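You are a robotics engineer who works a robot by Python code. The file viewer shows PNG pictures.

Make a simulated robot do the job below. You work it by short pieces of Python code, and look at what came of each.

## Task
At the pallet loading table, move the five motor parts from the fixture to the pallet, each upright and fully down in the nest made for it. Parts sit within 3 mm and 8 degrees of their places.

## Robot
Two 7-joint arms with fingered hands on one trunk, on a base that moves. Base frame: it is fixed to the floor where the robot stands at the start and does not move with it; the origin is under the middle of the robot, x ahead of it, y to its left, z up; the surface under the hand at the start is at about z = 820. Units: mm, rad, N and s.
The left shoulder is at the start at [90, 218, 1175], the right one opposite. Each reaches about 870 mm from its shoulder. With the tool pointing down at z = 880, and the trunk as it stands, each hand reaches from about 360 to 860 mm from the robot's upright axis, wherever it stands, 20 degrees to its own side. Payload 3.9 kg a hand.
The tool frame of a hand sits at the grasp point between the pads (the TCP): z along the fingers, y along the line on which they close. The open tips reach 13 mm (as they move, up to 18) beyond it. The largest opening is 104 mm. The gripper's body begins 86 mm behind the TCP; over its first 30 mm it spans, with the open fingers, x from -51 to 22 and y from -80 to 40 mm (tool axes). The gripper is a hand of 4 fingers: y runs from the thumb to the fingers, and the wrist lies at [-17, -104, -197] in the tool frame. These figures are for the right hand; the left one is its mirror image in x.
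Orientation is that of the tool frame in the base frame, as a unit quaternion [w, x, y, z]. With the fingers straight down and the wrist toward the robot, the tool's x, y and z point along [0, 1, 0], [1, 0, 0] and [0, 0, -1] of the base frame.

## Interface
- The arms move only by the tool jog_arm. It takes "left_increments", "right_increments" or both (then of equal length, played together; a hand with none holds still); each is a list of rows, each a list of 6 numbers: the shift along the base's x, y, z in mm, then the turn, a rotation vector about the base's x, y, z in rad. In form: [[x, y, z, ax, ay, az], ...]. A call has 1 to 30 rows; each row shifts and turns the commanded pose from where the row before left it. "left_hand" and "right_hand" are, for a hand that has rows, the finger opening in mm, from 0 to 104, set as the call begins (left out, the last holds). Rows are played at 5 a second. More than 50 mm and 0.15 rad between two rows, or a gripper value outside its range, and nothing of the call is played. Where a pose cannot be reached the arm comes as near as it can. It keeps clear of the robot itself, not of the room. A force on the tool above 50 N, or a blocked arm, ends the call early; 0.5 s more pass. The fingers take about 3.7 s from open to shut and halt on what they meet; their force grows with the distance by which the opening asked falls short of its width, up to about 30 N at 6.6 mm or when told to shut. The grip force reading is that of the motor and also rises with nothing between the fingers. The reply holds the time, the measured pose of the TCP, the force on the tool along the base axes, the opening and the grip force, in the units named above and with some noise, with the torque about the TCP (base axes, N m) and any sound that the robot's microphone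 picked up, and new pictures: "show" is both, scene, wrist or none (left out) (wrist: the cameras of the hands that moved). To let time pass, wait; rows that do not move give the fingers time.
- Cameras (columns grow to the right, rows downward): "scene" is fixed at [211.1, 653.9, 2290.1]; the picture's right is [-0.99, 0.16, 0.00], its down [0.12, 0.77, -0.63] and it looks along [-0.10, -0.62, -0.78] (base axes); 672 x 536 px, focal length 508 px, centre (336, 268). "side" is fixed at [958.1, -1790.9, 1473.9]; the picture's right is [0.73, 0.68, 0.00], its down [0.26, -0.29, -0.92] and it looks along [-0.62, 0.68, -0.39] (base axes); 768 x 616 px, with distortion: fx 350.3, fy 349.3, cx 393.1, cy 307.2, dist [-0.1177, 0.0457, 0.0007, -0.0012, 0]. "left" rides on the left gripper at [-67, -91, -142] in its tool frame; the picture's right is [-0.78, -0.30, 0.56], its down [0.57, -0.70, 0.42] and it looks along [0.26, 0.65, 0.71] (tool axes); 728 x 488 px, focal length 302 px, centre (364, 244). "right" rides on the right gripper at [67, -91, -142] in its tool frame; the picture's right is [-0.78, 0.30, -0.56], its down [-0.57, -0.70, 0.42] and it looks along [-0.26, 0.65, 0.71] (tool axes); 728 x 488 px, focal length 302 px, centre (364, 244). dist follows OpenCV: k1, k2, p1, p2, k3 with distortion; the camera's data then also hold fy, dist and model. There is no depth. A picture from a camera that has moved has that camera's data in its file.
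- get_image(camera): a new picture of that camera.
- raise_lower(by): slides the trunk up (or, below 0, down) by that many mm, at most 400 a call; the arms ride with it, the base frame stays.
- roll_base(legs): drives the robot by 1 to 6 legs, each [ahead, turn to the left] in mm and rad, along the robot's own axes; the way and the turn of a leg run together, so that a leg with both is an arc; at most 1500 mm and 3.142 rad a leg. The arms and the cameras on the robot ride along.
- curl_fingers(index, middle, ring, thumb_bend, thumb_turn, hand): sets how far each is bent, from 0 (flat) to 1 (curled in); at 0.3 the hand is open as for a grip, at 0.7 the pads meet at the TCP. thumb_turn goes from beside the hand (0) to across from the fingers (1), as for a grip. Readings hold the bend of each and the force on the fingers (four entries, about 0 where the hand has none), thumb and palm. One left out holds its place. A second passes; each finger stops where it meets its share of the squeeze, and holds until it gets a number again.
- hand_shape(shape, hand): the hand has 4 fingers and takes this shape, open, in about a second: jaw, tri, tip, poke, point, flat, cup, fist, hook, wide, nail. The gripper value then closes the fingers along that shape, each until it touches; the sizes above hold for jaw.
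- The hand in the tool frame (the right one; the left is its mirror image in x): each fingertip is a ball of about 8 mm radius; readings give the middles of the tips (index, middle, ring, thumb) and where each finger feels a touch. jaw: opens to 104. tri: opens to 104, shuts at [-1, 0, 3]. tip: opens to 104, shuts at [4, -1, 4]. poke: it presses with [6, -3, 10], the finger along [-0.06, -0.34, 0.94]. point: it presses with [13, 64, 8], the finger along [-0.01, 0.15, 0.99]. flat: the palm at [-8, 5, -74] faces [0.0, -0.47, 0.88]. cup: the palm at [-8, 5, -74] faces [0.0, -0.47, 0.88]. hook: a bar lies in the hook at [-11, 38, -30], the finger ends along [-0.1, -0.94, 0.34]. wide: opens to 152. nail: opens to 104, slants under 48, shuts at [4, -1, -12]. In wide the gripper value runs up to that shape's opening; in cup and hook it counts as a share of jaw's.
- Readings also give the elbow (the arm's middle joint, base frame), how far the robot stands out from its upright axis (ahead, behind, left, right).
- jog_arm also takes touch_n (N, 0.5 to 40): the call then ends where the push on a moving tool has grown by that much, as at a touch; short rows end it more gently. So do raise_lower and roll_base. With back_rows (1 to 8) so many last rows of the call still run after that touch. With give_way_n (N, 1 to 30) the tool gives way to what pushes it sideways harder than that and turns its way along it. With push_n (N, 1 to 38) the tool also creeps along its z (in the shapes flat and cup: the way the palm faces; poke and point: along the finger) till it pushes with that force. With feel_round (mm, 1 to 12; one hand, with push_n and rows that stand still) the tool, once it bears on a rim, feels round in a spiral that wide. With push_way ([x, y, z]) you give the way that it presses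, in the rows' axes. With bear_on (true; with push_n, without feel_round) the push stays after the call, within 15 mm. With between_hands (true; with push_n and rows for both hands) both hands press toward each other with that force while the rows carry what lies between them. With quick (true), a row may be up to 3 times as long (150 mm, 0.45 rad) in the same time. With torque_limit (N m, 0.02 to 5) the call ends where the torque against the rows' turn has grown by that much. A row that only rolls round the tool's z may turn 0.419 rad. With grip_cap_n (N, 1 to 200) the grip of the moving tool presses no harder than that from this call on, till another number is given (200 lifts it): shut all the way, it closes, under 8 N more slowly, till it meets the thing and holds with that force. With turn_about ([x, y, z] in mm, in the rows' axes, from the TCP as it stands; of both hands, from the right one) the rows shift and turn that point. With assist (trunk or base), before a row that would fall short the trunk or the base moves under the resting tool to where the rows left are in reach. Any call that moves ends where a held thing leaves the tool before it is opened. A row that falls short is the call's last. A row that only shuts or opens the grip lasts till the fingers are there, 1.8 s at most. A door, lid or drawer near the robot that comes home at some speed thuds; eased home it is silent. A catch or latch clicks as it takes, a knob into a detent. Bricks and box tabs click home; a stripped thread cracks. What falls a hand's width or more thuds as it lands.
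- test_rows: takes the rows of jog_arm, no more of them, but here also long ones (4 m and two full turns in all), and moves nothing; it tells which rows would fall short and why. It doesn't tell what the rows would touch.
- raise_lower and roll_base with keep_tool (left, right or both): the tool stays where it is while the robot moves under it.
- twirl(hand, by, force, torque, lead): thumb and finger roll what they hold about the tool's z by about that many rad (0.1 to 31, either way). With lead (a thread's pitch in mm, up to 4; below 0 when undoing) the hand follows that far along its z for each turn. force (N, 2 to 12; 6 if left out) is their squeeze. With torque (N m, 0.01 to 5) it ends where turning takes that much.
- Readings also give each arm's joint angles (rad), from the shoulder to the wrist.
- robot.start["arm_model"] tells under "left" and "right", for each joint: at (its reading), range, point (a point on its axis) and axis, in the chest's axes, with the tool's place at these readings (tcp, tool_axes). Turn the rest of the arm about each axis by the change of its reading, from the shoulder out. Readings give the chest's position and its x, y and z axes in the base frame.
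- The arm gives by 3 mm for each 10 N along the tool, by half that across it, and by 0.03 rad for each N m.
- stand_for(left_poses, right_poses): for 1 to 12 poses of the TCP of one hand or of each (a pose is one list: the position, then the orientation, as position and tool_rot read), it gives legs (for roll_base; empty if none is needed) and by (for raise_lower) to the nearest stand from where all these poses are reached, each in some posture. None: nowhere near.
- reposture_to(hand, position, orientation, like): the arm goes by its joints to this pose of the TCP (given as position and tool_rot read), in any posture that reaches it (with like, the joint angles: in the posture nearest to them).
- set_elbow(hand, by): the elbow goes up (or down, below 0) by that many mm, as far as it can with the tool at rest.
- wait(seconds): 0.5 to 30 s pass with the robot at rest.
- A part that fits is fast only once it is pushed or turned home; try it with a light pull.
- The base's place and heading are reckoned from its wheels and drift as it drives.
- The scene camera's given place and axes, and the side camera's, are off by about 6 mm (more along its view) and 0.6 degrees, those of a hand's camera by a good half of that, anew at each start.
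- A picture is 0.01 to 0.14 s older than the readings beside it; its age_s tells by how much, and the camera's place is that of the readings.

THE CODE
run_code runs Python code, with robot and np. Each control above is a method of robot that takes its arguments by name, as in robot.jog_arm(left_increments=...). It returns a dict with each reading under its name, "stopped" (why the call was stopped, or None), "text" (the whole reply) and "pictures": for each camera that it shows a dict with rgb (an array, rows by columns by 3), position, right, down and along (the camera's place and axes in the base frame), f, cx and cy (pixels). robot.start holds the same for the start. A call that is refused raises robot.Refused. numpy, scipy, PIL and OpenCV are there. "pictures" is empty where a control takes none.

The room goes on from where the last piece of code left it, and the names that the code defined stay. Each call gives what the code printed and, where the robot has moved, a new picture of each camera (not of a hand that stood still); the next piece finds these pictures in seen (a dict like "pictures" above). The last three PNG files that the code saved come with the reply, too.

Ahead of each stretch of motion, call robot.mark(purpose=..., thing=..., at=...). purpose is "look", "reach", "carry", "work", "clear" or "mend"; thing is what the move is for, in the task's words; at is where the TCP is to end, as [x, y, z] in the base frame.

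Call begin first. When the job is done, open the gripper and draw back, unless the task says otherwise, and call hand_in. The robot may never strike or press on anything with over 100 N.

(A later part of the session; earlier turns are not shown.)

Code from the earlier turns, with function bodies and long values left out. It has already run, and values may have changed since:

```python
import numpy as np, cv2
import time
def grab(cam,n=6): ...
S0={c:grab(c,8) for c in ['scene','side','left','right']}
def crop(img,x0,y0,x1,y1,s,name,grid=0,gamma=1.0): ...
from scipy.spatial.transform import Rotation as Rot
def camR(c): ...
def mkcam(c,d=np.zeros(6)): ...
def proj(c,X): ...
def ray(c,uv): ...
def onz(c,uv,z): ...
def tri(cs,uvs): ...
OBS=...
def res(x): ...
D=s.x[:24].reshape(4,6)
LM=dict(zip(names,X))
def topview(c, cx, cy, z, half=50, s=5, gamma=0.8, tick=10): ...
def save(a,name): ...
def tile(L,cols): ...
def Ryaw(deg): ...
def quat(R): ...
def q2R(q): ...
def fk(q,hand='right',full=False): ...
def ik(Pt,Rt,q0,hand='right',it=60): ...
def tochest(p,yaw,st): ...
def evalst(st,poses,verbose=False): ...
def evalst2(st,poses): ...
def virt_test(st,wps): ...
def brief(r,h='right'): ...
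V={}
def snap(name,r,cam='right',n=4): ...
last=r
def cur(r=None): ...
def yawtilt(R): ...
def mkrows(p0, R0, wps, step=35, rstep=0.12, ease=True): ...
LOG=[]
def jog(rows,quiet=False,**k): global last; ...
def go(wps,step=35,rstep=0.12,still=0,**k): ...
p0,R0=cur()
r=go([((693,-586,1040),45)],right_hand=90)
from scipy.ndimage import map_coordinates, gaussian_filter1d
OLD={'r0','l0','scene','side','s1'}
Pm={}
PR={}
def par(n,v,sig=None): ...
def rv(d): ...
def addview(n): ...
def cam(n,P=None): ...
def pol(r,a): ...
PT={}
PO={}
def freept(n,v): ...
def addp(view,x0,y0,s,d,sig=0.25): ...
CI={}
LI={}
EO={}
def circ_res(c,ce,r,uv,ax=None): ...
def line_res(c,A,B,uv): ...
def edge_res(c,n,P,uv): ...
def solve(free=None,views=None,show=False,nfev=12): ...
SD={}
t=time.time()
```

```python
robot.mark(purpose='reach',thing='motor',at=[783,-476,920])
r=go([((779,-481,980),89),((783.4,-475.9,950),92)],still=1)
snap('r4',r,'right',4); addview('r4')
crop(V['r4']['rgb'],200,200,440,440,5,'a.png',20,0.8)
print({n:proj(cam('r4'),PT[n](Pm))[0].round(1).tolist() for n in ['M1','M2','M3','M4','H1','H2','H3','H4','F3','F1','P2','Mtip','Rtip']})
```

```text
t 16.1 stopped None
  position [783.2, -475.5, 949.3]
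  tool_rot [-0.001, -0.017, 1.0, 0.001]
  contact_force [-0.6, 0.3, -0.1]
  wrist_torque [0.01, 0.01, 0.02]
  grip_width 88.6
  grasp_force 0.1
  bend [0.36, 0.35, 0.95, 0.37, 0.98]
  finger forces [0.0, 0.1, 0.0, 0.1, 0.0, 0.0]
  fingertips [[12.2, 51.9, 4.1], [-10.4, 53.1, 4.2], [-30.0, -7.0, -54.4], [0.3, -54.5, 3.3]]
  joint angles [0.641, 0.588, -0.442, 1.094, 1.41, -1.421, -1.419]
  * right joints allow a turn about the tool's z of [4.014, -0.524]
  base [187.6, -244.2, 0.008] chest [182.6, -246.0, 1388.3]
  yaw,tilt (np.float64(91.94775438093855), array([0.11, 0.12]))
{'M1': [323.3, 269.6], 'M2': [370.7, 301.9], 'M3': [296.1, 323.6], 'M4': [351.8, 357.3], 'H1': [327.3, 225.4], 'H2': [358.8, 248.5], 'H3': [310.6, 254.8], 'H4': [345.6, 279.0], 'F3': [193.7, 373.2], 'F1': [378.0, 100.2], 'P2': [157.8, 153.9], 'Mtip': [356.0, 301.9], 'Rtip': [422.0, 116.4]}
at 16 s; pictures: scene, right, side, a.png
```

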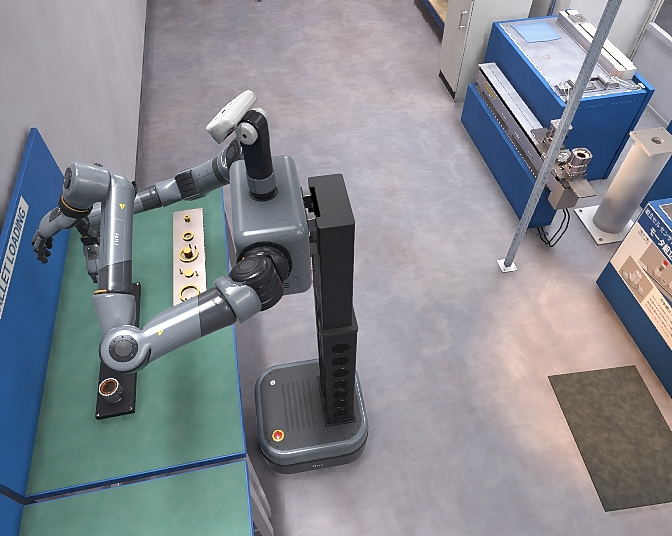

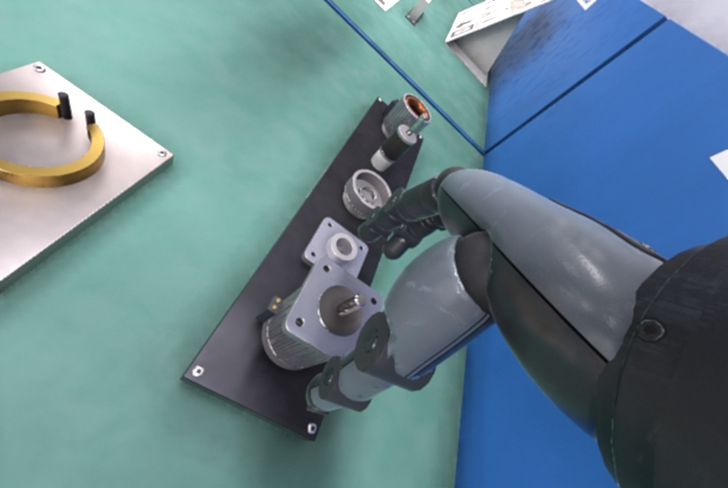

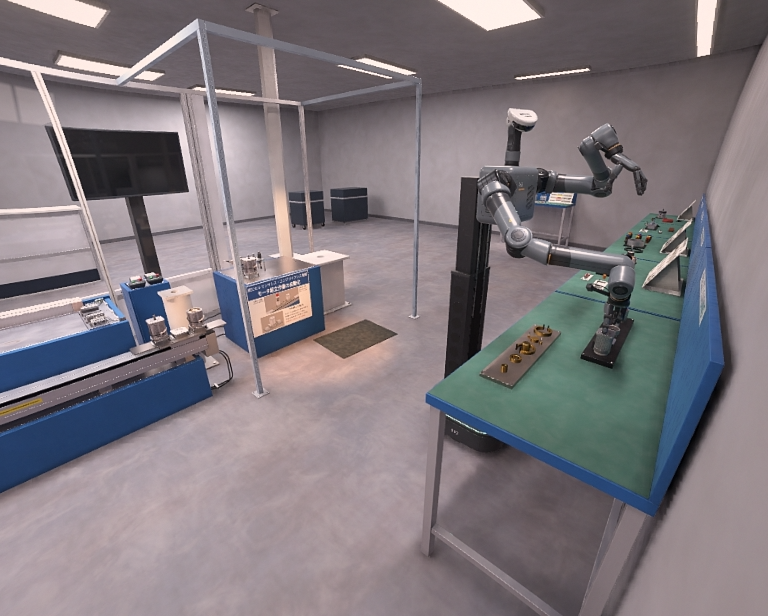

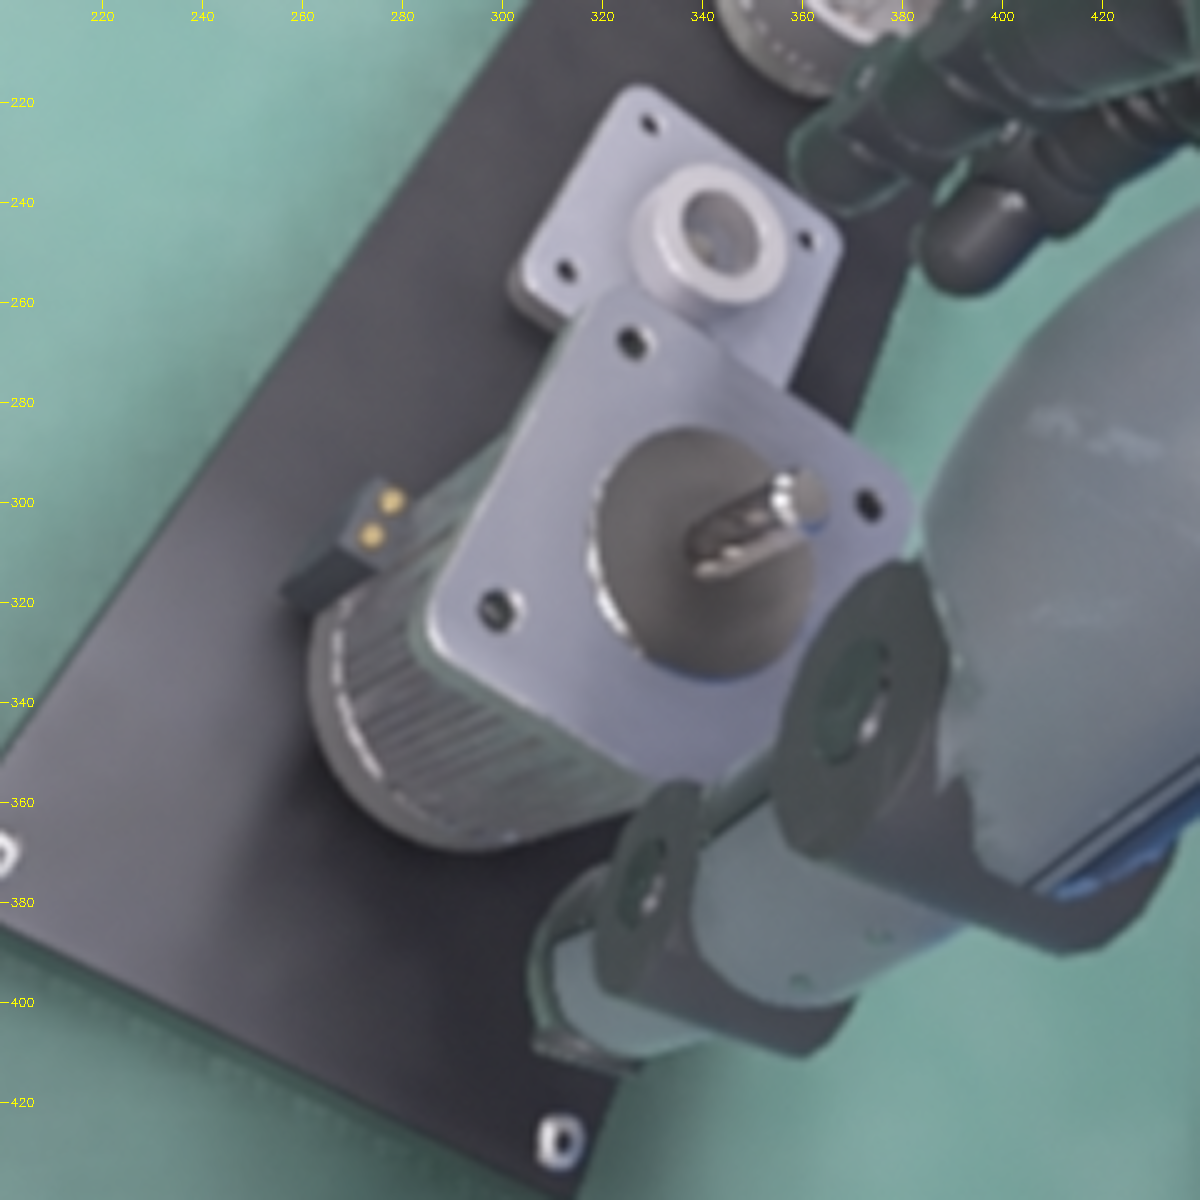

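```python
addp('r4',200,200,5,dict(H1=(651,124),H2=(807,241),H3=(568,271),M1=(635,342),M2=(870,506),M3=(500,609),F4=(560,1142),Mtip=(800,497),Mt1=(392,501),Mt2=(371,535)))
crop(V['r4']['rgb'],0,50,185,200,7,'a.png',20)
PO[('r4','F3')]=(np.array([197.6,370.6]),0.6); PO[('r4','P2')]=(np.array([161.8,153.2]),0.8); PO[('r4','P1')]=(np.array([38.8,68.2]),0.8); PO[('r4','F1')]=(np.array([379.6,99.4]),0.8)
solve(show=['he_right','he_left','M','H','Fs','Ps','rh'])
Z=np.array([0,0,1.])
def xyz(a,z): return np.array([a[0],a[1],z])
def rect(name,f,cut=0):
    # f(P)-> centre, yaw, hx, hy ; 4 edges
    for k in range(4):
        def L(P,c=None,k=k):
            ce,a,hx,hy=f(P); h,l=(hx,hy) if k%2==0 else (hy,hx)
            m=ce+pol(h,a+90*k); t=pol(l-cut,a+90*k+90); return m-t,m+t
        LI[name+str(k)]=L
par('Pp',[Pm['Ps'][2]-1.5,56,244]); par('Fp',[Pm['Fs'][2]-1.5,53.5,244])
rect('pal',lambda P:(xyz(P['Ps'],P['Pp'][0]),P['Ps'][3],P['Pp'][1],P['Pp'][2]),4)
rect('fix',lambda P:(xyz(P['Fs'],P['Fp'][0]),P['Fs'][3],P['Fp'][1],P['Fp'][2]),4)
par('hs',30)
rect('He',lambda P:(P['H'][:3],P['H'][3],P['hs'][0],P['hs'][0]),8)
rect('Me',lambda P:(P['M'][:3],P['M'][3],P['hs'][0],P['hs'][0]),8)
def nestxy(i): return (Pm['Ps'][:3]+pol(92*i,Pm['Ps'][3]+90))[:2]
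def fixxy(i): return (Pm['Fs'][:3]+pol(92*i,Pm['Fs'][3]+90))[:2]
zp=Pm['Pp'][0]; zH=Pm['H'][2]
def ring(n,v):
    par(n,v,10)
    CI[n+'i']=lambda P:(P[n][:3],P[n][3]); CI[n+'o']=lambda P:(P[n][:3],P[n][4])
ring('NM',np.r_[nestxy(2),zp+12,29,36]); ring('NS',np.r_[nestxy(0),zp+8,29,36]); ring('NC',np.r_[nestxy(-1),zp+11,14,22]); ring('NR',np.r_[nestxy(-2),zp+23,4.6,11]); ring('NF',np.r_[nestxy(1),zp+11,0,16])
ring('C',np.r_[fixxy(0),zH+14,24.5,28]); ring('R',np.r_[fixxy(1),zH+47,4,15]); ring('S',np.r_[fixxy(2),zH+42,24.5,28])
par('Hb',[9,9.5,15],5); CI['Hbi']=lambda P:(P['H'][:3]+Z*P['Hb'][0],P['Hb'][1]); CI['Hbo']=lambda P:(P['H'][:3]+Z*P['Hb'][0],P['Hb'][2])
par('Md',[1,16],5); CI['Md']=lambda P:(P['M'][:3]+Z*P['Md'][0],P['Md'][1])
def curve(n,c,ds=1.5,rng=None):
    if n in CI:
        m=CI[n](Pm); ce,r=m[:2]; ax=m[2] if len(m)>2 else Z
        u=np.array([1,0,0.])-ax*ax[0]; u/=np.linalg.norm(u); w=np.cross(ax,u)
        N=int(np.clip(2*np.pi*r*c['f']/max((ce-c['p'])@c['R'][:,2],50)/ds,12,120)); a=np.linspace(0,2*np.pi,N,endpoint=False)
        if rng is not None: a=a[np.any([((np.degrees(a)-lo)%360)<=(hi-lo) for lo,hi in rng],0)]
        return ce+r*(np.outer(np.cos(a),u)+np.outer(np.sin(a),w)), np.outer(-np.sin(a),u)+np.outer(np.cos(a),w)
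    A,B=LI[n](Pm,c); L=np.linalg.norm(B-A); s=np.linspace(0,1,int(np.clip(L/2.5,6,50)))
    if rng is not None: s=s[np.any([(s>=lo)&(s<=hi) for lo,hi in rng],0)]
    return A+np.outer(s,B-A), np.tile((B-A)/L,(len(s),1))
def overlay(v,box,s,names,fn=None,gamma=0.8,obs=True,pts=()):
    c=cam(v); x0,y0,x1,y1=box; a=crop(V[v]['rgb'],x0,y0,x1,y1,s,'/tmp/_t.jpg',20,gamma)
    f=lambda p:(int(round((p[0]-x0+.5)*s-.5)),int(round((p[1]-y0+.5)*s-.5)))
    for n in names:
        X,_=curve(n,c,2); X=X[(X-c['p'])@c['R'][:,2]>30]
        for p in proj(c,X): cv2.circle(a,f(p),1,(255,0,0),-1)
        if obs and (v,n) in EO:
            for p in EO[(v,n)][0]: cv2.circle(a,f(p),1,(0,255,0),-1)
    for n in pts:
        cv2.drawMarker(a,f(proj(c,PT[n](Pm) if isinstance(n,str) else n)[0]),(0,255,255),cv2.MARKER_CROSS,9,1)
    if fn: save(a,fn)
    return a
allf=list(CI)+list(LI)
overlay('r4',(0,40,460,450),3,allf,'b.png'); overlay('r1',(0,10,380,488),3,allf,'c.png');
```

```text
he_right [ 0.16  0.51 -2.41 -0.25  0.05 -0.33] +- [1.01 0.98 1.2  0.11 0.09 0.11]
he_left [-0.33  4.63 -0.31 -0.13 -0.14  0.34] +- [1.39 1.32 1.4  0.14 0.14 0.13]
M [ 782.52 -474.44  923.32    1.91] +- [0.7  0.66 1.73 0.18]
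H [ 779.37 -382.44  856.5     1.92] +- [0.72 0.74 1.84 0.19]
Fs [ 775.7  -290.47  841.4     1.99   47.96  238.03] +- [0.83 0.88 1.89 0.15 0.27 0.61]
Ps [ 557.7  -637.98  835.22    1.78   50.8   237.72] +- [0.77 0.84 1.84 0.17 0.29 0.74]
rh [29.71] +- [0.09]
  out l1 Mtip [0.13 0.63]
at 16 s; pictures: a.png, b.png, c.png
```

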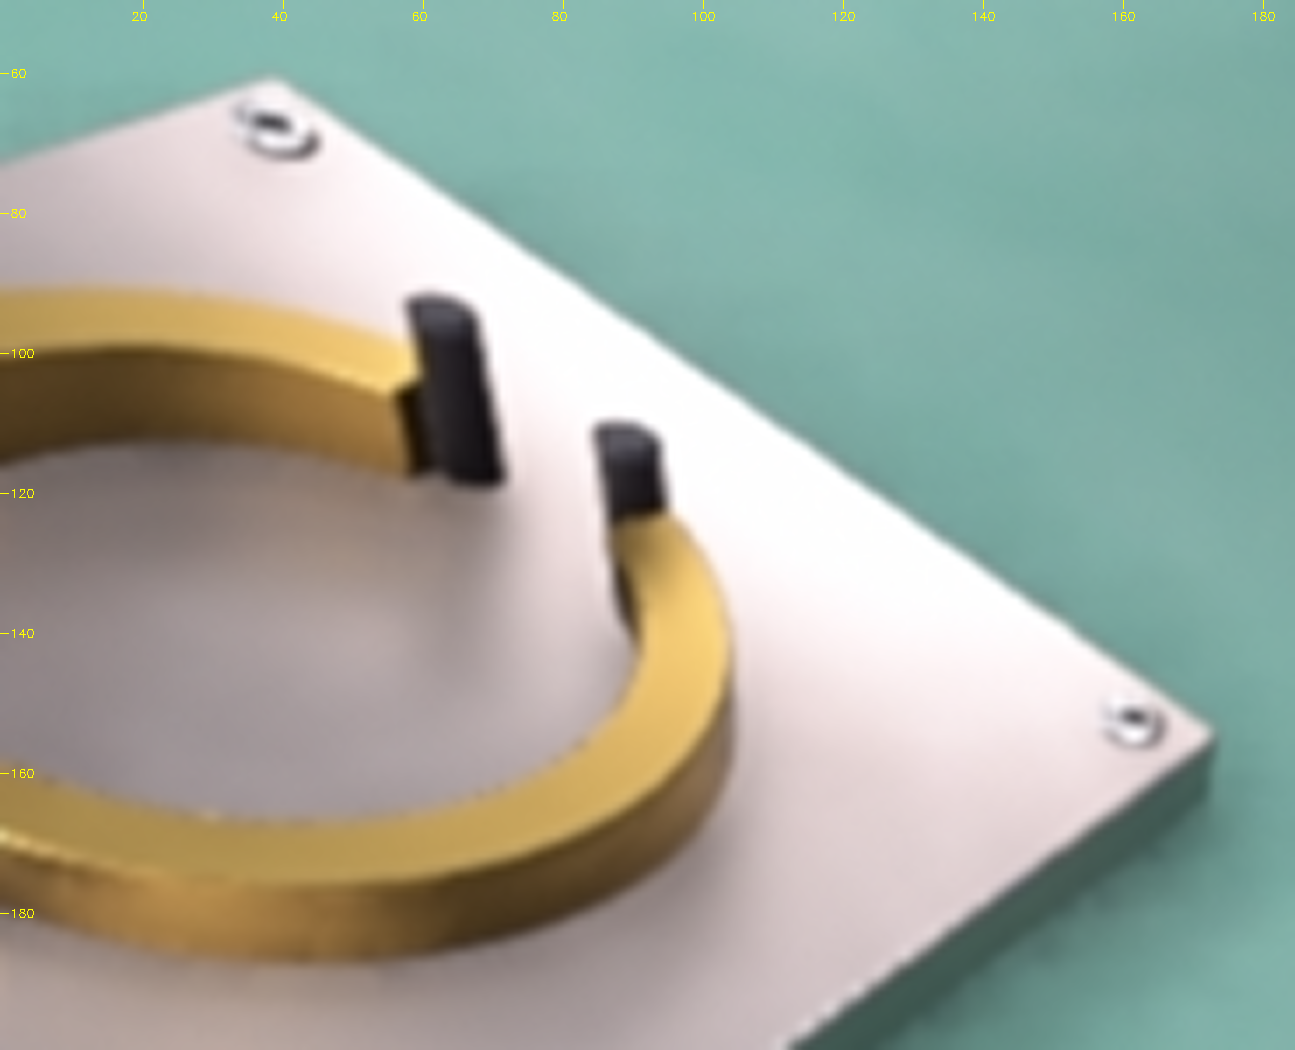

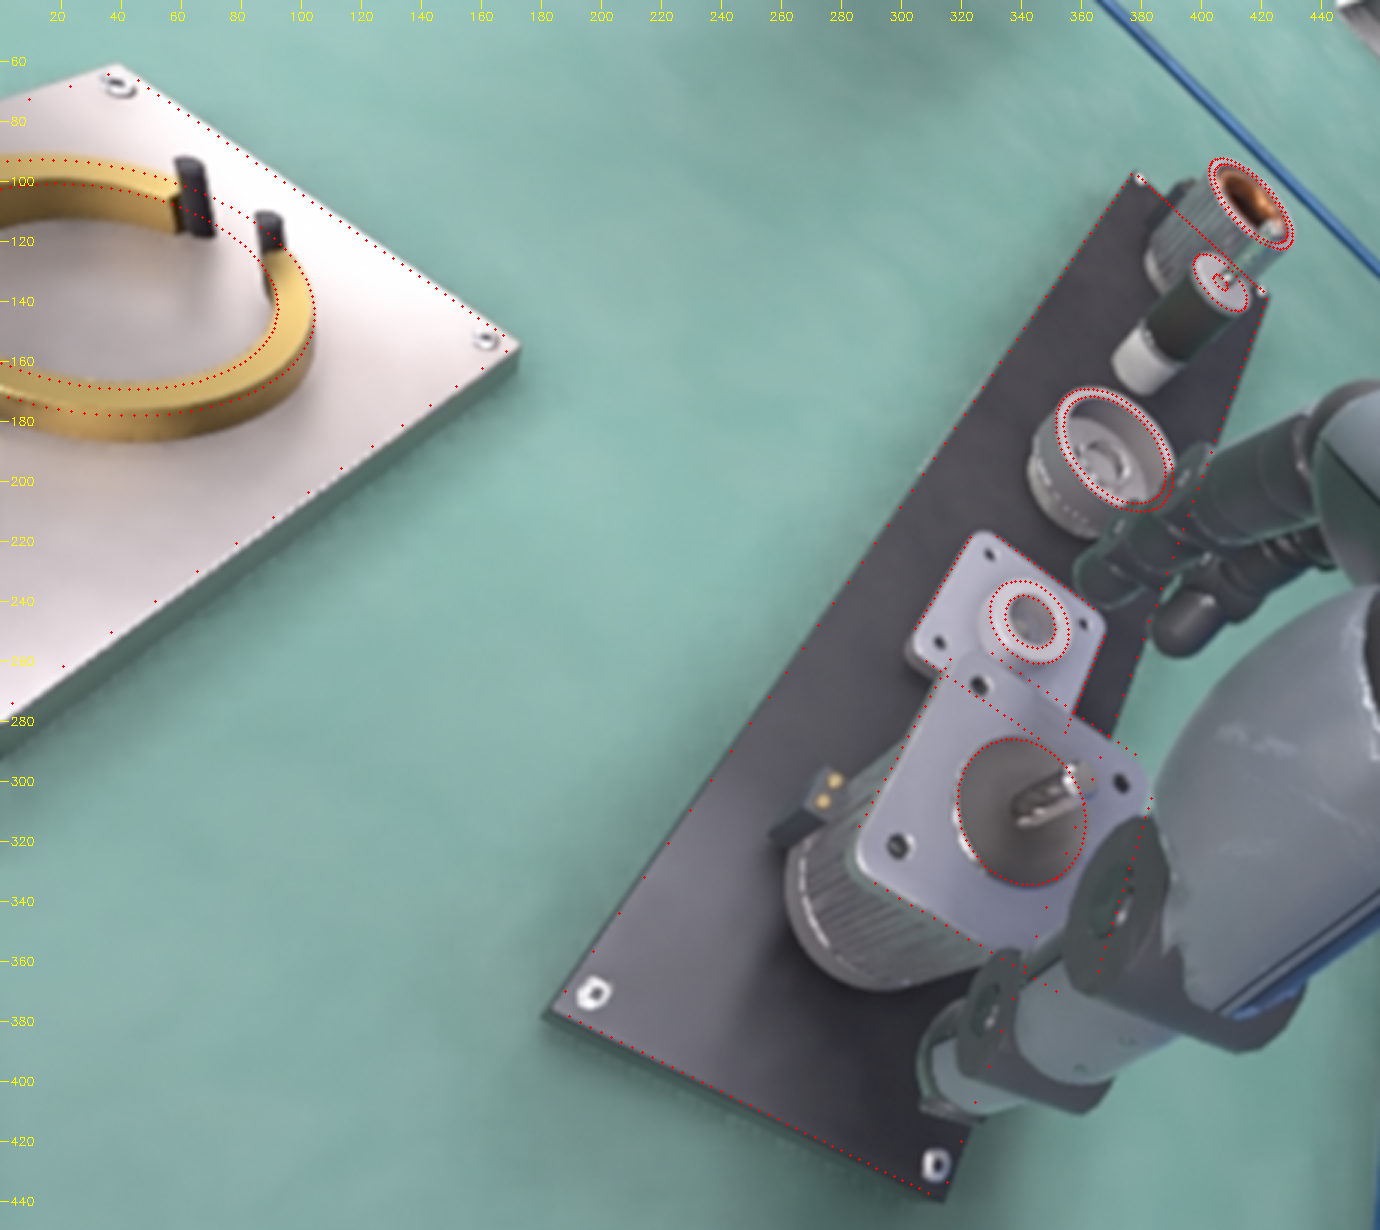

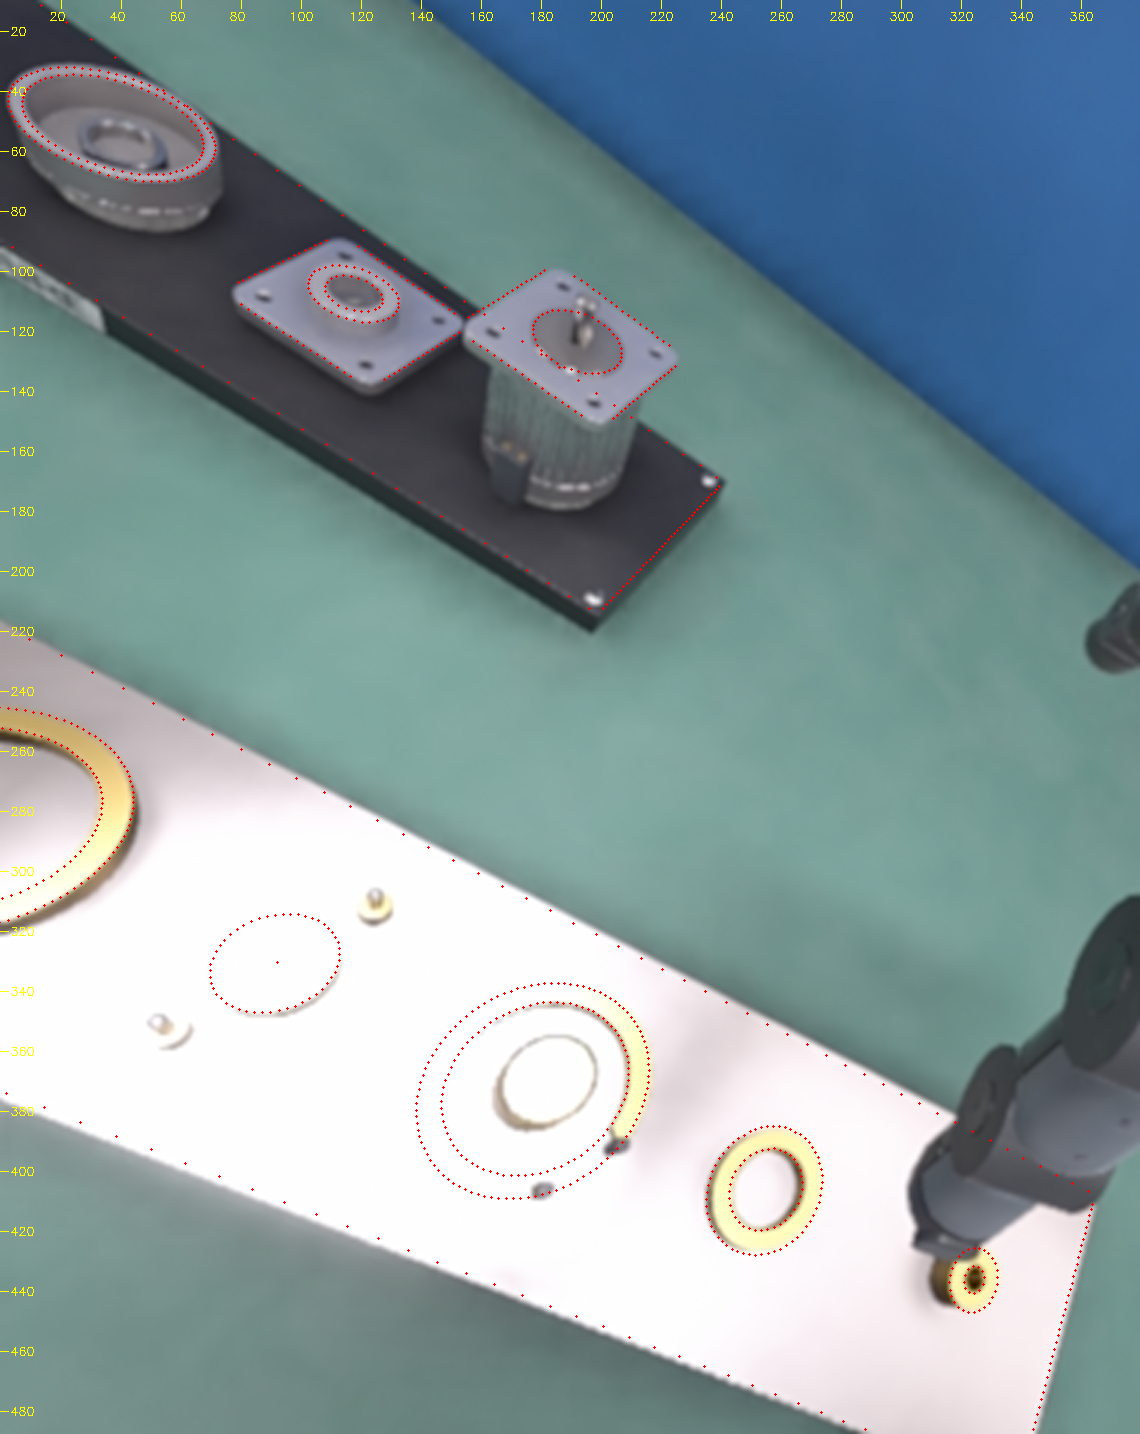

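```python
HAND={'right':np.array([(728,488),(600,488),(590,430),(495,335),(440,385),(420,398),(375,412),(320,436),(296,420),(300,375),(322,350),(350,335),(365,305),(380,290),(372,262),(352,245),(354,212),(385,185),(440,160),(500,165),(660,245),(728,225)]),
'left':np.array([(0,200),(68,232),(230,155),(290,152),(372,208),(372,232),(345,255),(352,295),(380,320),(415,360),(434,400),(430,428),(400,425),(300,375),(240,330),(135,430),(110,488),(0,488)])}
def occl(v):
    # vertical cylinders (x,y,z0,z1,r,own prefix) present in view v
    st=V[v].get('state',{}); o=[]; zf=Pm['Fp'][0]
    if 'M' not in st: o+=[(*Pm['M'][:2],zf,Pm['M'][2],31,'M'),(*Pm['M'][:2],Pm['M'][2]-7,Pm['M'][2]+1,41,'M'),(*Pm['M'][:2],zf,Pm['M'][2]+25,6,'-'),(*Pm['Mt1'][:2],zf,882,12,'M')]
    if 'H' not in st: o+=[(*Pm['H'][:2],zf,Pm['H'][2],40,'H'),(*Pm['H'][:2],zf,Pm['H'][2]+10,17,'Hb')]
    if 'C' not in st: o+=[(*Pm['C'][:2],zf,Pm['C'][2]+1,31,'C')]
    if 'R' not in st: o+=[(*Pm['R'][:2],zf,Pm['R'][2]+1,18,'R'),(*Pm['R'][:2],zf,937,7,'-')]
    if 'S' not in st: o+=[(*Pm['S'][:2],zf,Pm['S'][2]+1,31,'S'),(*Pm['St1'][:2],zf,882,14,'S')]
    for n in ['mkN','mkF','skA','skB','pinN','pinF']:
        if n in Pm: o.append((*Pm[n][:2],830,Pm[n][2]+1,5,n))
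    o.append((*Pm['NS'][:2],830,868,17,'NP'))
    return o+V[v].get('occ',[])
def visible(v,n,X):
    c=cam(v); ok=(X-c['p'])@c['R'][:,2]>30; uv=proj(c,X); h,w=V[v]['rgb'].shape[:2]
    ok&=(uv[:,0]>4)&(uv[:,0]<w-5)&(uv[:,1]>4)&(uv[:,1]<h-5)
    poly=V[v].get('hand',HAND.get(V[v]['cam']))
    if poly is not None: ok&=np.array([cv2.pointPolygonTest(np.array(poly,np.float32),(float(a),float(b)),False)<0 for a,b in uv],bool)
    d=c['p']-X
    for x,y,z0,z1,r,own in occl(v):
        if n.startswith(own): continue
        t0=np.clip((z0-X[:,2])/d[:,2],0,1); t1=np.clip((z1-X[:,2])/d[:,2],0,1)
        t=np.clip(((np.array([x,y])-X[:,:2])*d[:,:2]).sum(1)/(d[:,:2]**2).sum(1),t0,t1)
        ok&=~((np.linalg.norm(X[:,:2]+t[:,None]*d[:,:2]-[x,y],axis=1)<r)&(t1>0))
    return ok
def measure(v,n,w=2.0,rng=None,thr=7,sig=None,ds=1.5):
    c=cam(v); X,T=curve(n,c,ds,rng); EO.pop((v,n),None)
    if len(X)==0: return 0
    ok=visible(v,n,X); X=X[ok];T=T[ok]
    if len(X)<3: return 0
    a=proj(c,X); t=proj(c,X+0.1*T)-a; t/=np.linalg.norm(t,axis=1,keepdims=True); nn=np.c_[-t[:,1],t[:,0]]
    s=np.arange(-w-1.5,w+1.51,0.25); prof=0
    for o in(-0.7,0,0.7):
        g=(a[:,None,:]+o*t[:,None,:]+s[None,:,None]*nn[:,None,:]).astype(np.float32)
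        prof=prof+cv2.remap(V[v]['rgb'].astype(np.float32),g[...,0],g[...,1],cv2.INTER_CUBIC)/3
    G=np.linalg.norm(gaussian_filter1d(prof,1.6,axis=1,order=1)*4,axis=2); out=[]
    for i in range(len(a)):
        g=G[i]; pk=[j for j in range(1,len(s)-1) if g[j]>=g[j-1] and g[j]>g[j+1] and abs(s[j])<=w and g[j]>thr]
        if not pk: continue
        j=max(pk,key=lambda j:np.sqrt(g[j])*np.exp(-0.5*(s[j]/(0.6*w))**2)); e=s[j]+0.25*0.5*(g[j-1]-g[j+1])/(g[j-1]-2*g[j]+g[j+1])
        out.append(a[i]+e*nn[i])
    if len(out)>=3: EO[(v,n)]=(np.array(out),sig or 0.2*np.sqrt(max(len(out),6)/6))
    return len(out)
def facing(v,ce,half,far=False):
    d=cam(v)['p']-ce; a=np.degrees(np.arctan2(d[1],d[0]))+(180 if far else 0); return [(a-half,a+half)]
addp('r4',0,50,7,dict(mkN=(441,311),mkF=(628,439)),0.4); addp('r4',0,50,7,dict(P1=(274,126),P2=(1134,718)))
Pm['Pp'][1:]=[57,245.5]; Pm['Fp'][1:]=[54,245]; Pm['NM'][2]+=1.5
par('NP',np.r_[Pm['NS'][:2],866,0,14],10); CI['NPo']=lambda P:(xyz(P['NS'],P['NP'][2]),P['NP'][4])
CI['NMib']=lambda P:(xyz(P['NM'],P['Pp'][0]),P['NM'][3]); CI['NMob']=lambda P:(xyz(P['NM'],P['Pp'][0]),P['NM'][4])
def measall(v,w=2.0):
    st=V[v].get('state',{}); c=cam(v); cnt={}
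    L=['pal%d'%k for k in range(4)]
    for k in range(4):   # only silhouette edges of the dark plate and the square plates
        for o,key,pp in(('fix',None,'Fs'),('He','H','H'),('Me','M','M')):
            if key in st: continue
            A,B=LI[o+str(k)](Pm,c)
            if (c['p']-A)@pol(1,Pm[pp][3]+90*k)<0 or o!='fix': L.append(o+str(k))
    for key,ns in dict(M=['Md'],H=['Hbi','Hbo'],C=['Ci','Co'],R=['Ro'],S=['So','Si']).items():
        if key not in st: L+=ns
    for key,ns in dict(H=['NFo'],C=['NCi','NCo'],R=['NRi','NRo'],S=['NSi','NSo']).items():
        if st.get(key)!='in': L+=ns
    for n in L:
        if n in V[v].get('skip',[]): EO.pop((v,n),None); continue
        cnt[n]=measure(v,n,w,rng=[(260,570)] if n[:2]=='NS' else None)
    if st.get('M')!='in':
        for n in['NMi','NMo']: cnt[n]=measure(v,n,w,rng=[(125,425)])
    return cnt
for v in['r1','r2','r3','l2']: V[v]['skip']=['NFo','NSi','NSo']
V['l2']['skip']+=['NMi','NMo']
for v,ns in {'r4':{'tipM':(392.5,249.5,1),'tipI':(366.5,232.5,0)}}.items():
    for n,(u_,v_,i) in ns.items():
        X=V[v]['tp']+V[v]['tR']@V[v]['tips'][i]; print(n,proj(cam(v),X),u_,v_)
VS=['r0','l0','r1','l1','r2','r3','r4']
for w in(3,2,1.3):
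    for v in VS: cnt=measall(v,w)
    solve()
solve(show=True)
overlay('r4',(0,40,460,450),3,allf,'b.png'); overlay('r3',(0,0,380,488),3,allf,'c.png');
```

```text
tipM [[392.46 249.27]] 392.5 249.5
tipI [[368.16 232.04]] 366.5 232.5
he_scene [-1.08 -0.15  1.68 -0.39  0.12  0.75] +- [3.55 3.5  3.05 0.1  0.11 0.15]
he_side [ 3.88 -0.6   1.64  0.17 -0.34  0.  ] +- [3.12 3.21 3.54 0.18 0.12 0.19]
he_left [-1.15  6.42  0.87 -0.04  0.08  0.2 ] +- [1.07 0.92 1.15 0.1  0.1  0.1 ]
he_right [ 0.77 -0.91 -3.12 -0.5  -0.12 -0.39] +- [0.86 0.74 1.05 0.08 0.07 0.09]
drift [-2.14  5.33  0.33] +- [1.06 1.02 0.1 ]
in_right [ 0.19 -0.04  0.1 ] +- [0.23 0.2  0.19]
in_left [-0.02  0.11 -0.13] +- [0.27 0.27 0.23]
v_r1 [-0.2  -0.48  0.71  0.01 -0.01  0.01] +- [0.26 0.26 0.23 0.04 0.04 0.03]
v_l1 [-0.01  0.21 -0.01  0.01  0.01  0.01] +- [0.34 0.34 0.34 0.06 0.06 0.06]
v_r0 [ 0.13  0.33 -0.69 -0.02  0.06 -0.01] +- [0.76 0.79 0.64 0.07 0.07 0.08]
v_l0 [-0.13 -0.37  0.27 -0.08 -0.    0.01] +- [0.77 0.84 0.83 0.1  0.09 0.08]
v_r2 [ 0.31  0.44 -0.87 -0.11 -0.   -0.11] +- [0.26 0.26 0.23 0.04 0.04 0.03]
v_l2 [0. 0. 0. 0. 0. 0.] +- [0.35 0.35 0.35 0.06 0.06 0.06]
v_r3 [ 0.34 -0.31  0.13  0.02  0.07  0.07] +- [0.25 0.23 0.22 0.03 0.04 0.03]
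H [ 778.53 -382.62  856.44    1.92] +- [0.57 0.6  1.54 0.15]
M [ 781.94 -474.38  923.09    1.91] +- [0.54 0.54 1.49 0.14]
rh [29.67] +- [0.08]
Fs [ 775.06 -291.04  841.34    2.     47.99  237.73] +- [0.7  0.72 1.62 0.12 0.26 0.51]
Ps [ 557.26 -638.23  836.16    1.96   50.81  237.81] +- [0.47 0.49 1.6  0.12 0.24 0.52]
Rtip [ 772.08 -198.53  935.12] +- [0.84 0.85 1.52]
Bush [ 563.55 -821.57  857.1 ] +- [0.84 0.93 1.71]
Disc [ 554.79 -546.11  845.42] +- [0.79 0.77 1.91]
St1 [738.66 -93.33 881.43] +- [1.16 1.03 1.69]
St2 [ 736.8  -101.34  881.06] +- [1.15 1.01 1.69]
Mtip [ 781.55 -474.2   947.14] +- [0.56 0.56 1.49]
Mt1 [ 750.16 -472.54  880.19] +- [0.52 0.52 1.55]
Mt2 [ 750.29 -478.64  880.2 ] +- [0.52 0.52 1.55]
pinN [ 525.88 -536.66  859.89] +- [0.4  0.48 2.  ]
pinF [ 582.71 -555.26  860.15] +- [0.45 0.51 2.43]
mkN [ 540.59 -423.06  858.4 ] +- [0.47 0.52 1.64]
mkF [ 559.61 -422.24  858.21] +- [0.47 0.54 1.66]
v_r4 [-0.45  0.29  0.03  0.04 -0.08  0.  ] +- [0.3  0.31 0.29 0.04 0.04 0.04]
Pp [834.31  57.63 244.67] +- [1.56 0.11 0.46]
Fp [839.28  55.16 245.04] +- [1.58 0.36 0.53]
hs [29.35] +- [0.06]
NM [ 551.11 -454.32  848.51   28.54   35.77] +- [0.36 0.37 1.54 0.07 0.08]
NS [ 557.7  -637.98  841.72   29.     36.  ] +- [9.53 9.53 9.53 9.53 9.53]
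NC [ 560.39 -729.75  844.66   14.32   21.87] +- [1.41 2.46 9.12 0.33 0.51]
NR [ 563.58 -822.2   855.73    4.05   10.87] +- [0.79 0.77 1.59 0.08 0.1 ]
NF [ 555.32 -546.51  845.21    0.     15.79] +- [4.62 3.29 7.73 9.53 0.35]
C [ 775.48 -290.64  871.     24.19   28.35] +- [0.65 0.7  1.53 0.07 0.08]
R [ 772.32 -198.7   903.5     4.     14.74] +- [0.77 0.82 1.51 9.53 0.08]
S [ 769.13 -106.99  897.13   24.72   27.47] +- [0.91 0.97 1.52 0.1  0.11]
Hb [10.68  9.05 14.99] +- [0.07 0.05 0.06]
Md [ 1.01 16.98] +- [0.09 0.05]
NP [ 557.7  -637.98  866.      0.     14.  ] +- [9.53 9.53 9.53 9.53 9.53]
at 16 s; pictures: b.png, c.png
```

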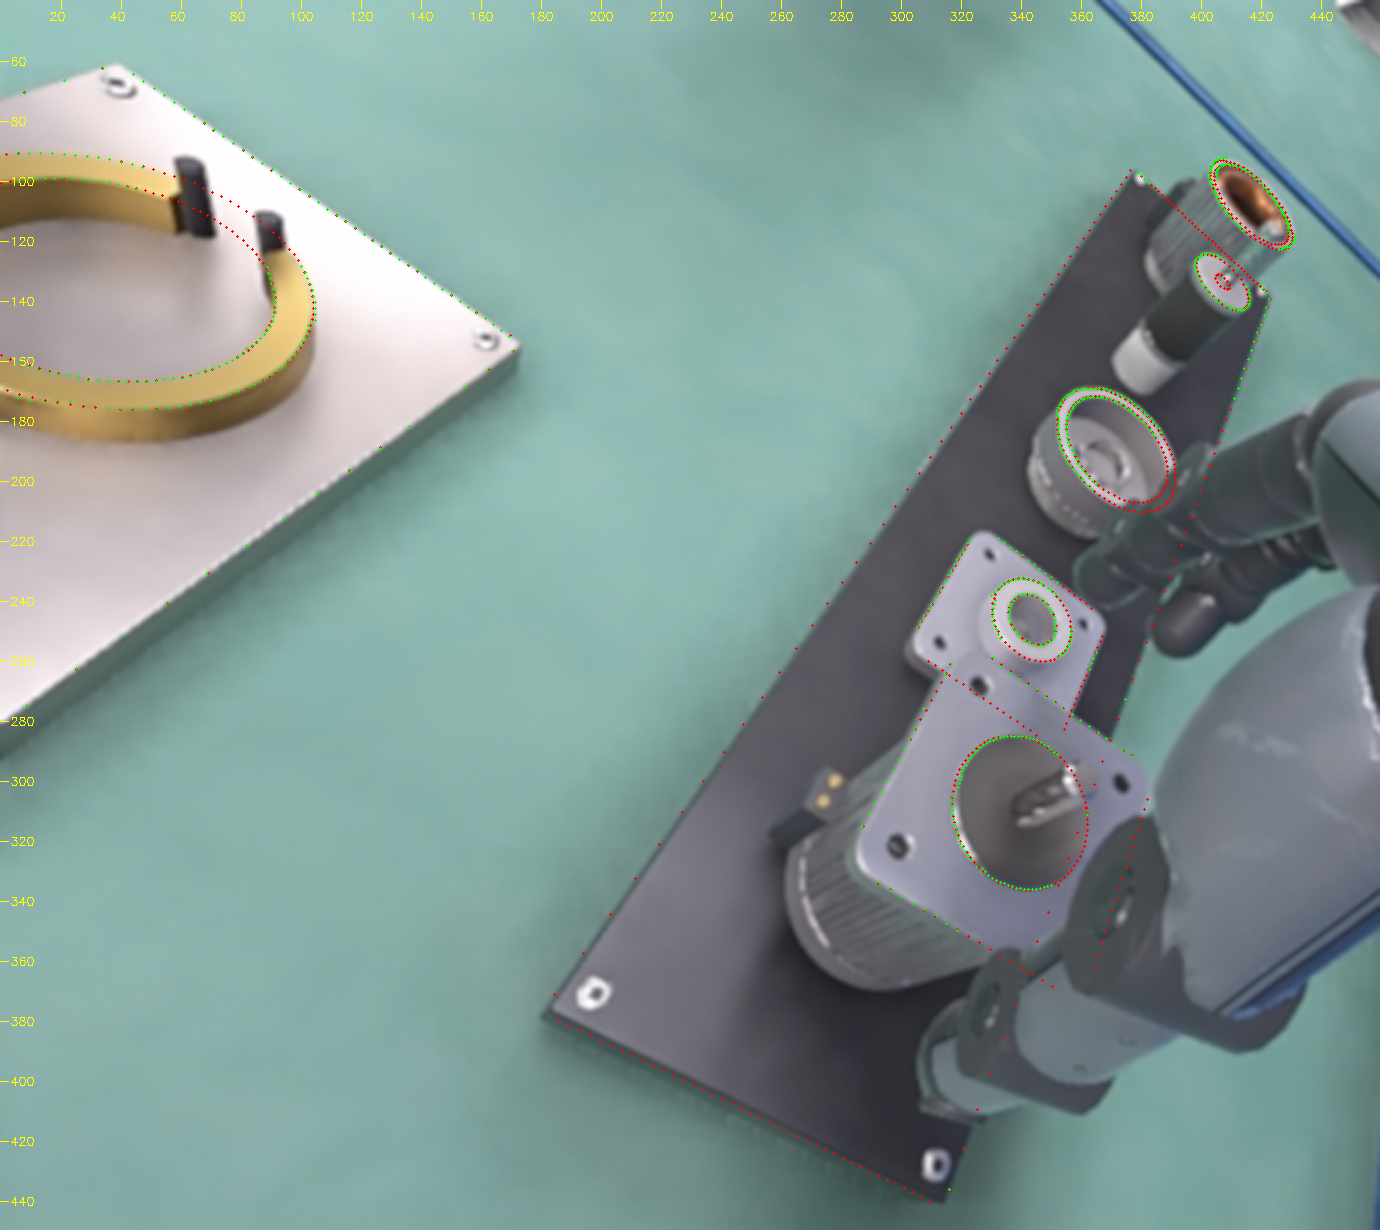

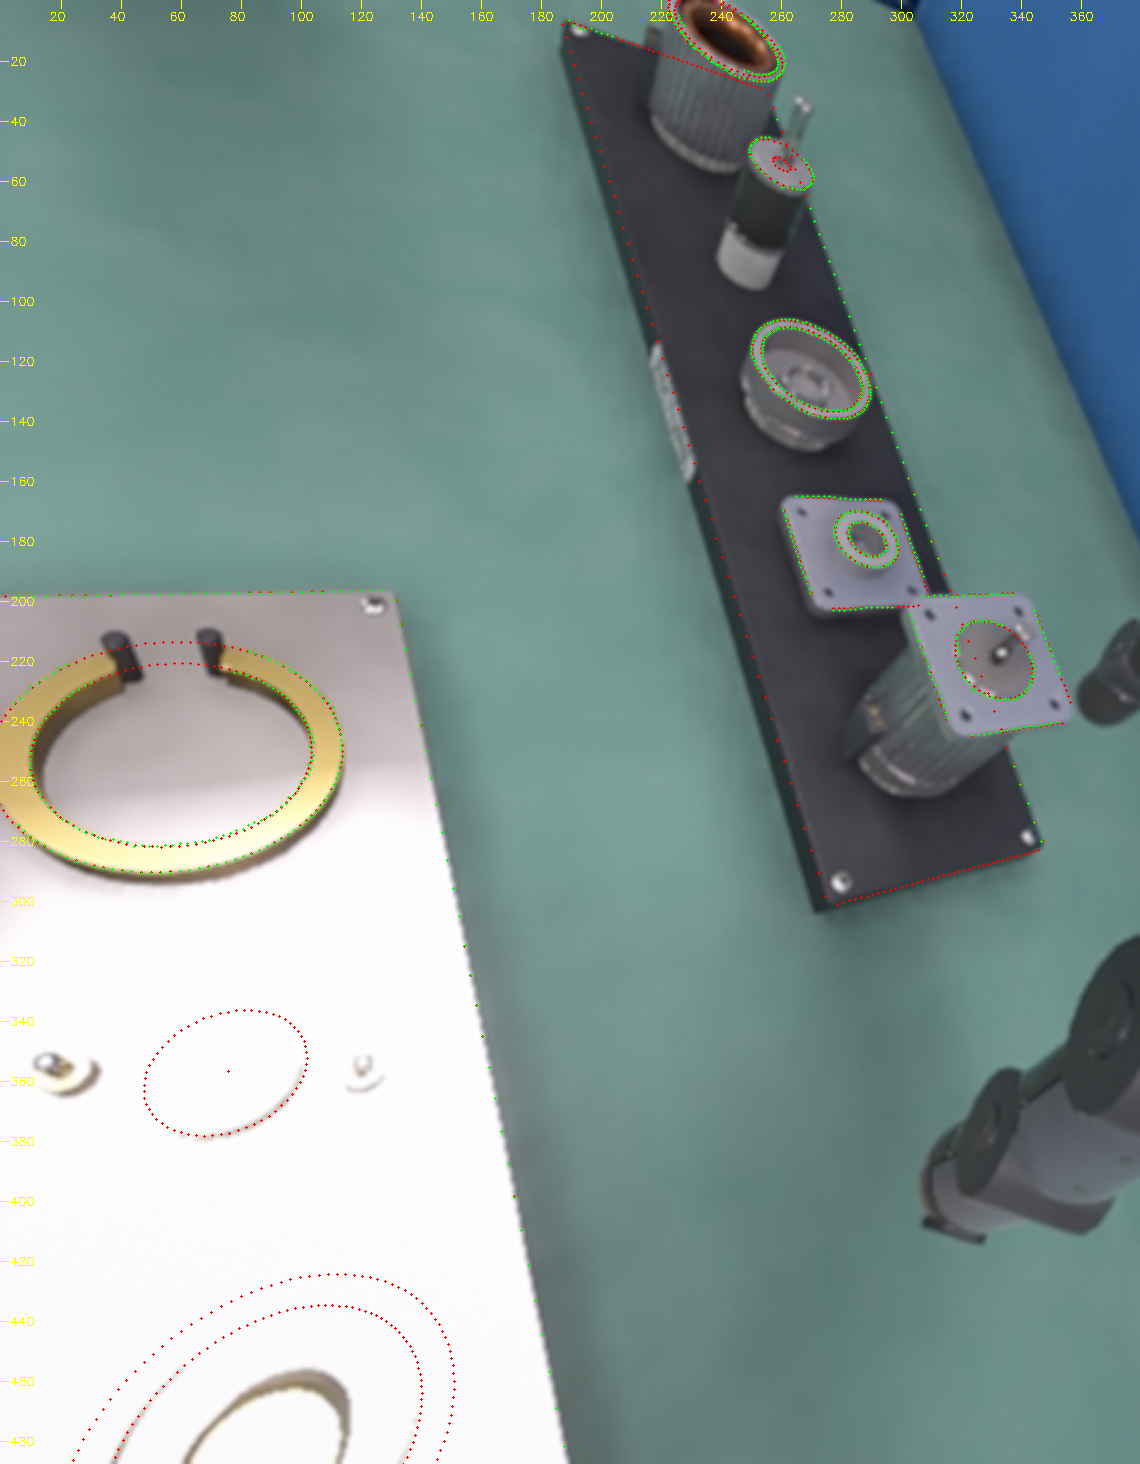

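```python
for v in VS:
    if v[0]=='r':
        d=V[v]; c=cam(v); print(v,d['tR'].T@(d['position']-d['tp']), d['tR'].T@(c['p']-d['tp']), np.degrees(Rot.from_matrix(d['tR'].T@d['R0']).as_rotvec()), np.degrees(Rot.from_matrix(d['tR'].T@c['R']).as_rotvec()))
r=go([((782.4,-473.5,922),91.9)],step=15,right_hand=74,quiet=True)
print(cur()[0],yawtilt(cur()[1]),r['right_fingertips'])
snap('r5',r,'right',3); addview('r5')
r=jog([[0]*6]*3,right_hand=0,grip_cap_n=22)
snap('r6',r,'right',3); addview('r6')
save(tile([overlay('r5',(250,215,430,405),4,['Md','Me0','Me1','Me2','Me3'],pts=['M1','M2','M3']),overlay('r6',(250,215,430,405),4,['Md','Me0','Me1','Me2','Me3'],pts=['M1','M2','M3'])],2),'a.png')
```

```text
r0 [  66.9   -89.1  -141.92] [  70.8   -93.54 -145.4 ] [-35.8   46.88 139.81] [-35.84  46.09 139.44]
r1 [  66.58  -91.34 -141.84] [  67.58  -91.76 -144.45] [-36.16  46.82 139.8 ] [-36.28  46.01 139.74]
r2 [  66.21  -89.73 -141.03] [  66.69  -91.66 -144.68] [-35.98  46.99 139.78] [-36.18  45.96 139.69]
r3 [  65.86  -90.02 -140.25] [  66.49  -90.76 -143.51] [-36.03  46.78 139.88] [-36.22  46.03 139.86]
r4 [  66.77  -89.71 -140.95] [  67.7   -91.18 -143.59] [-36.16  47.03 139.77] [-36.18  46.22 139.7 ]
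[ 781.4 -474.6  922. ] (np.float64(91.83330851277059), array([0., 0.])) [[11.3, 43.8, 4.0], [-10.6, 43.5, 4.1], [-30.0, -7.0, -54.4], [0.4, -42.1, 3.1]]
t 19.0 stopped None
  position [781.3, -474.5, 922.0]
  tool_rot [0.0, -0.015, 1.0, 0.0]
  contact_force [-0.6, 0.7, 0.9]
  wrist_torque [-0.04, 0.0, 0.03]
  grip_width 50.1
  grasp_force 21.7
  bend [0.5, 0.5, 1.0, 0.51, 1.0]
  finger forces [12.1, 10.4, 0.0, 0.0, 21.6, 0.0]
  fingertips [[10.5, 33.0, 4.4], [-11.0, 33.4, 4.2], [-29.8, -7.4, -61.1], [0.4, -35.6, 2.4]]
  joint angles [0.653, 0.548, -0.459, 0.998, 1.398, -1.381, -1.48]
  * left_mean force [0.06, 0.11, 0.14]
  * right_mean force [-0.33, 0.3, 0.29]
  * right_touch [[9.3, 27.9, 3.1], [-11.4, 28.5, 4.5], None, [0.0, -30.5, 3.1]]
  * right joints allow a turn about the tool's z of [3.84, -0.349]
  base [187.5, -244.2, 0.008] chest [182.8, -245.6, 1388.3]
  yaw,tilt (np.float64(91.71874448728936), array([0., 0.]))
at 19 s; pictures: scene, right, side, a.png
```

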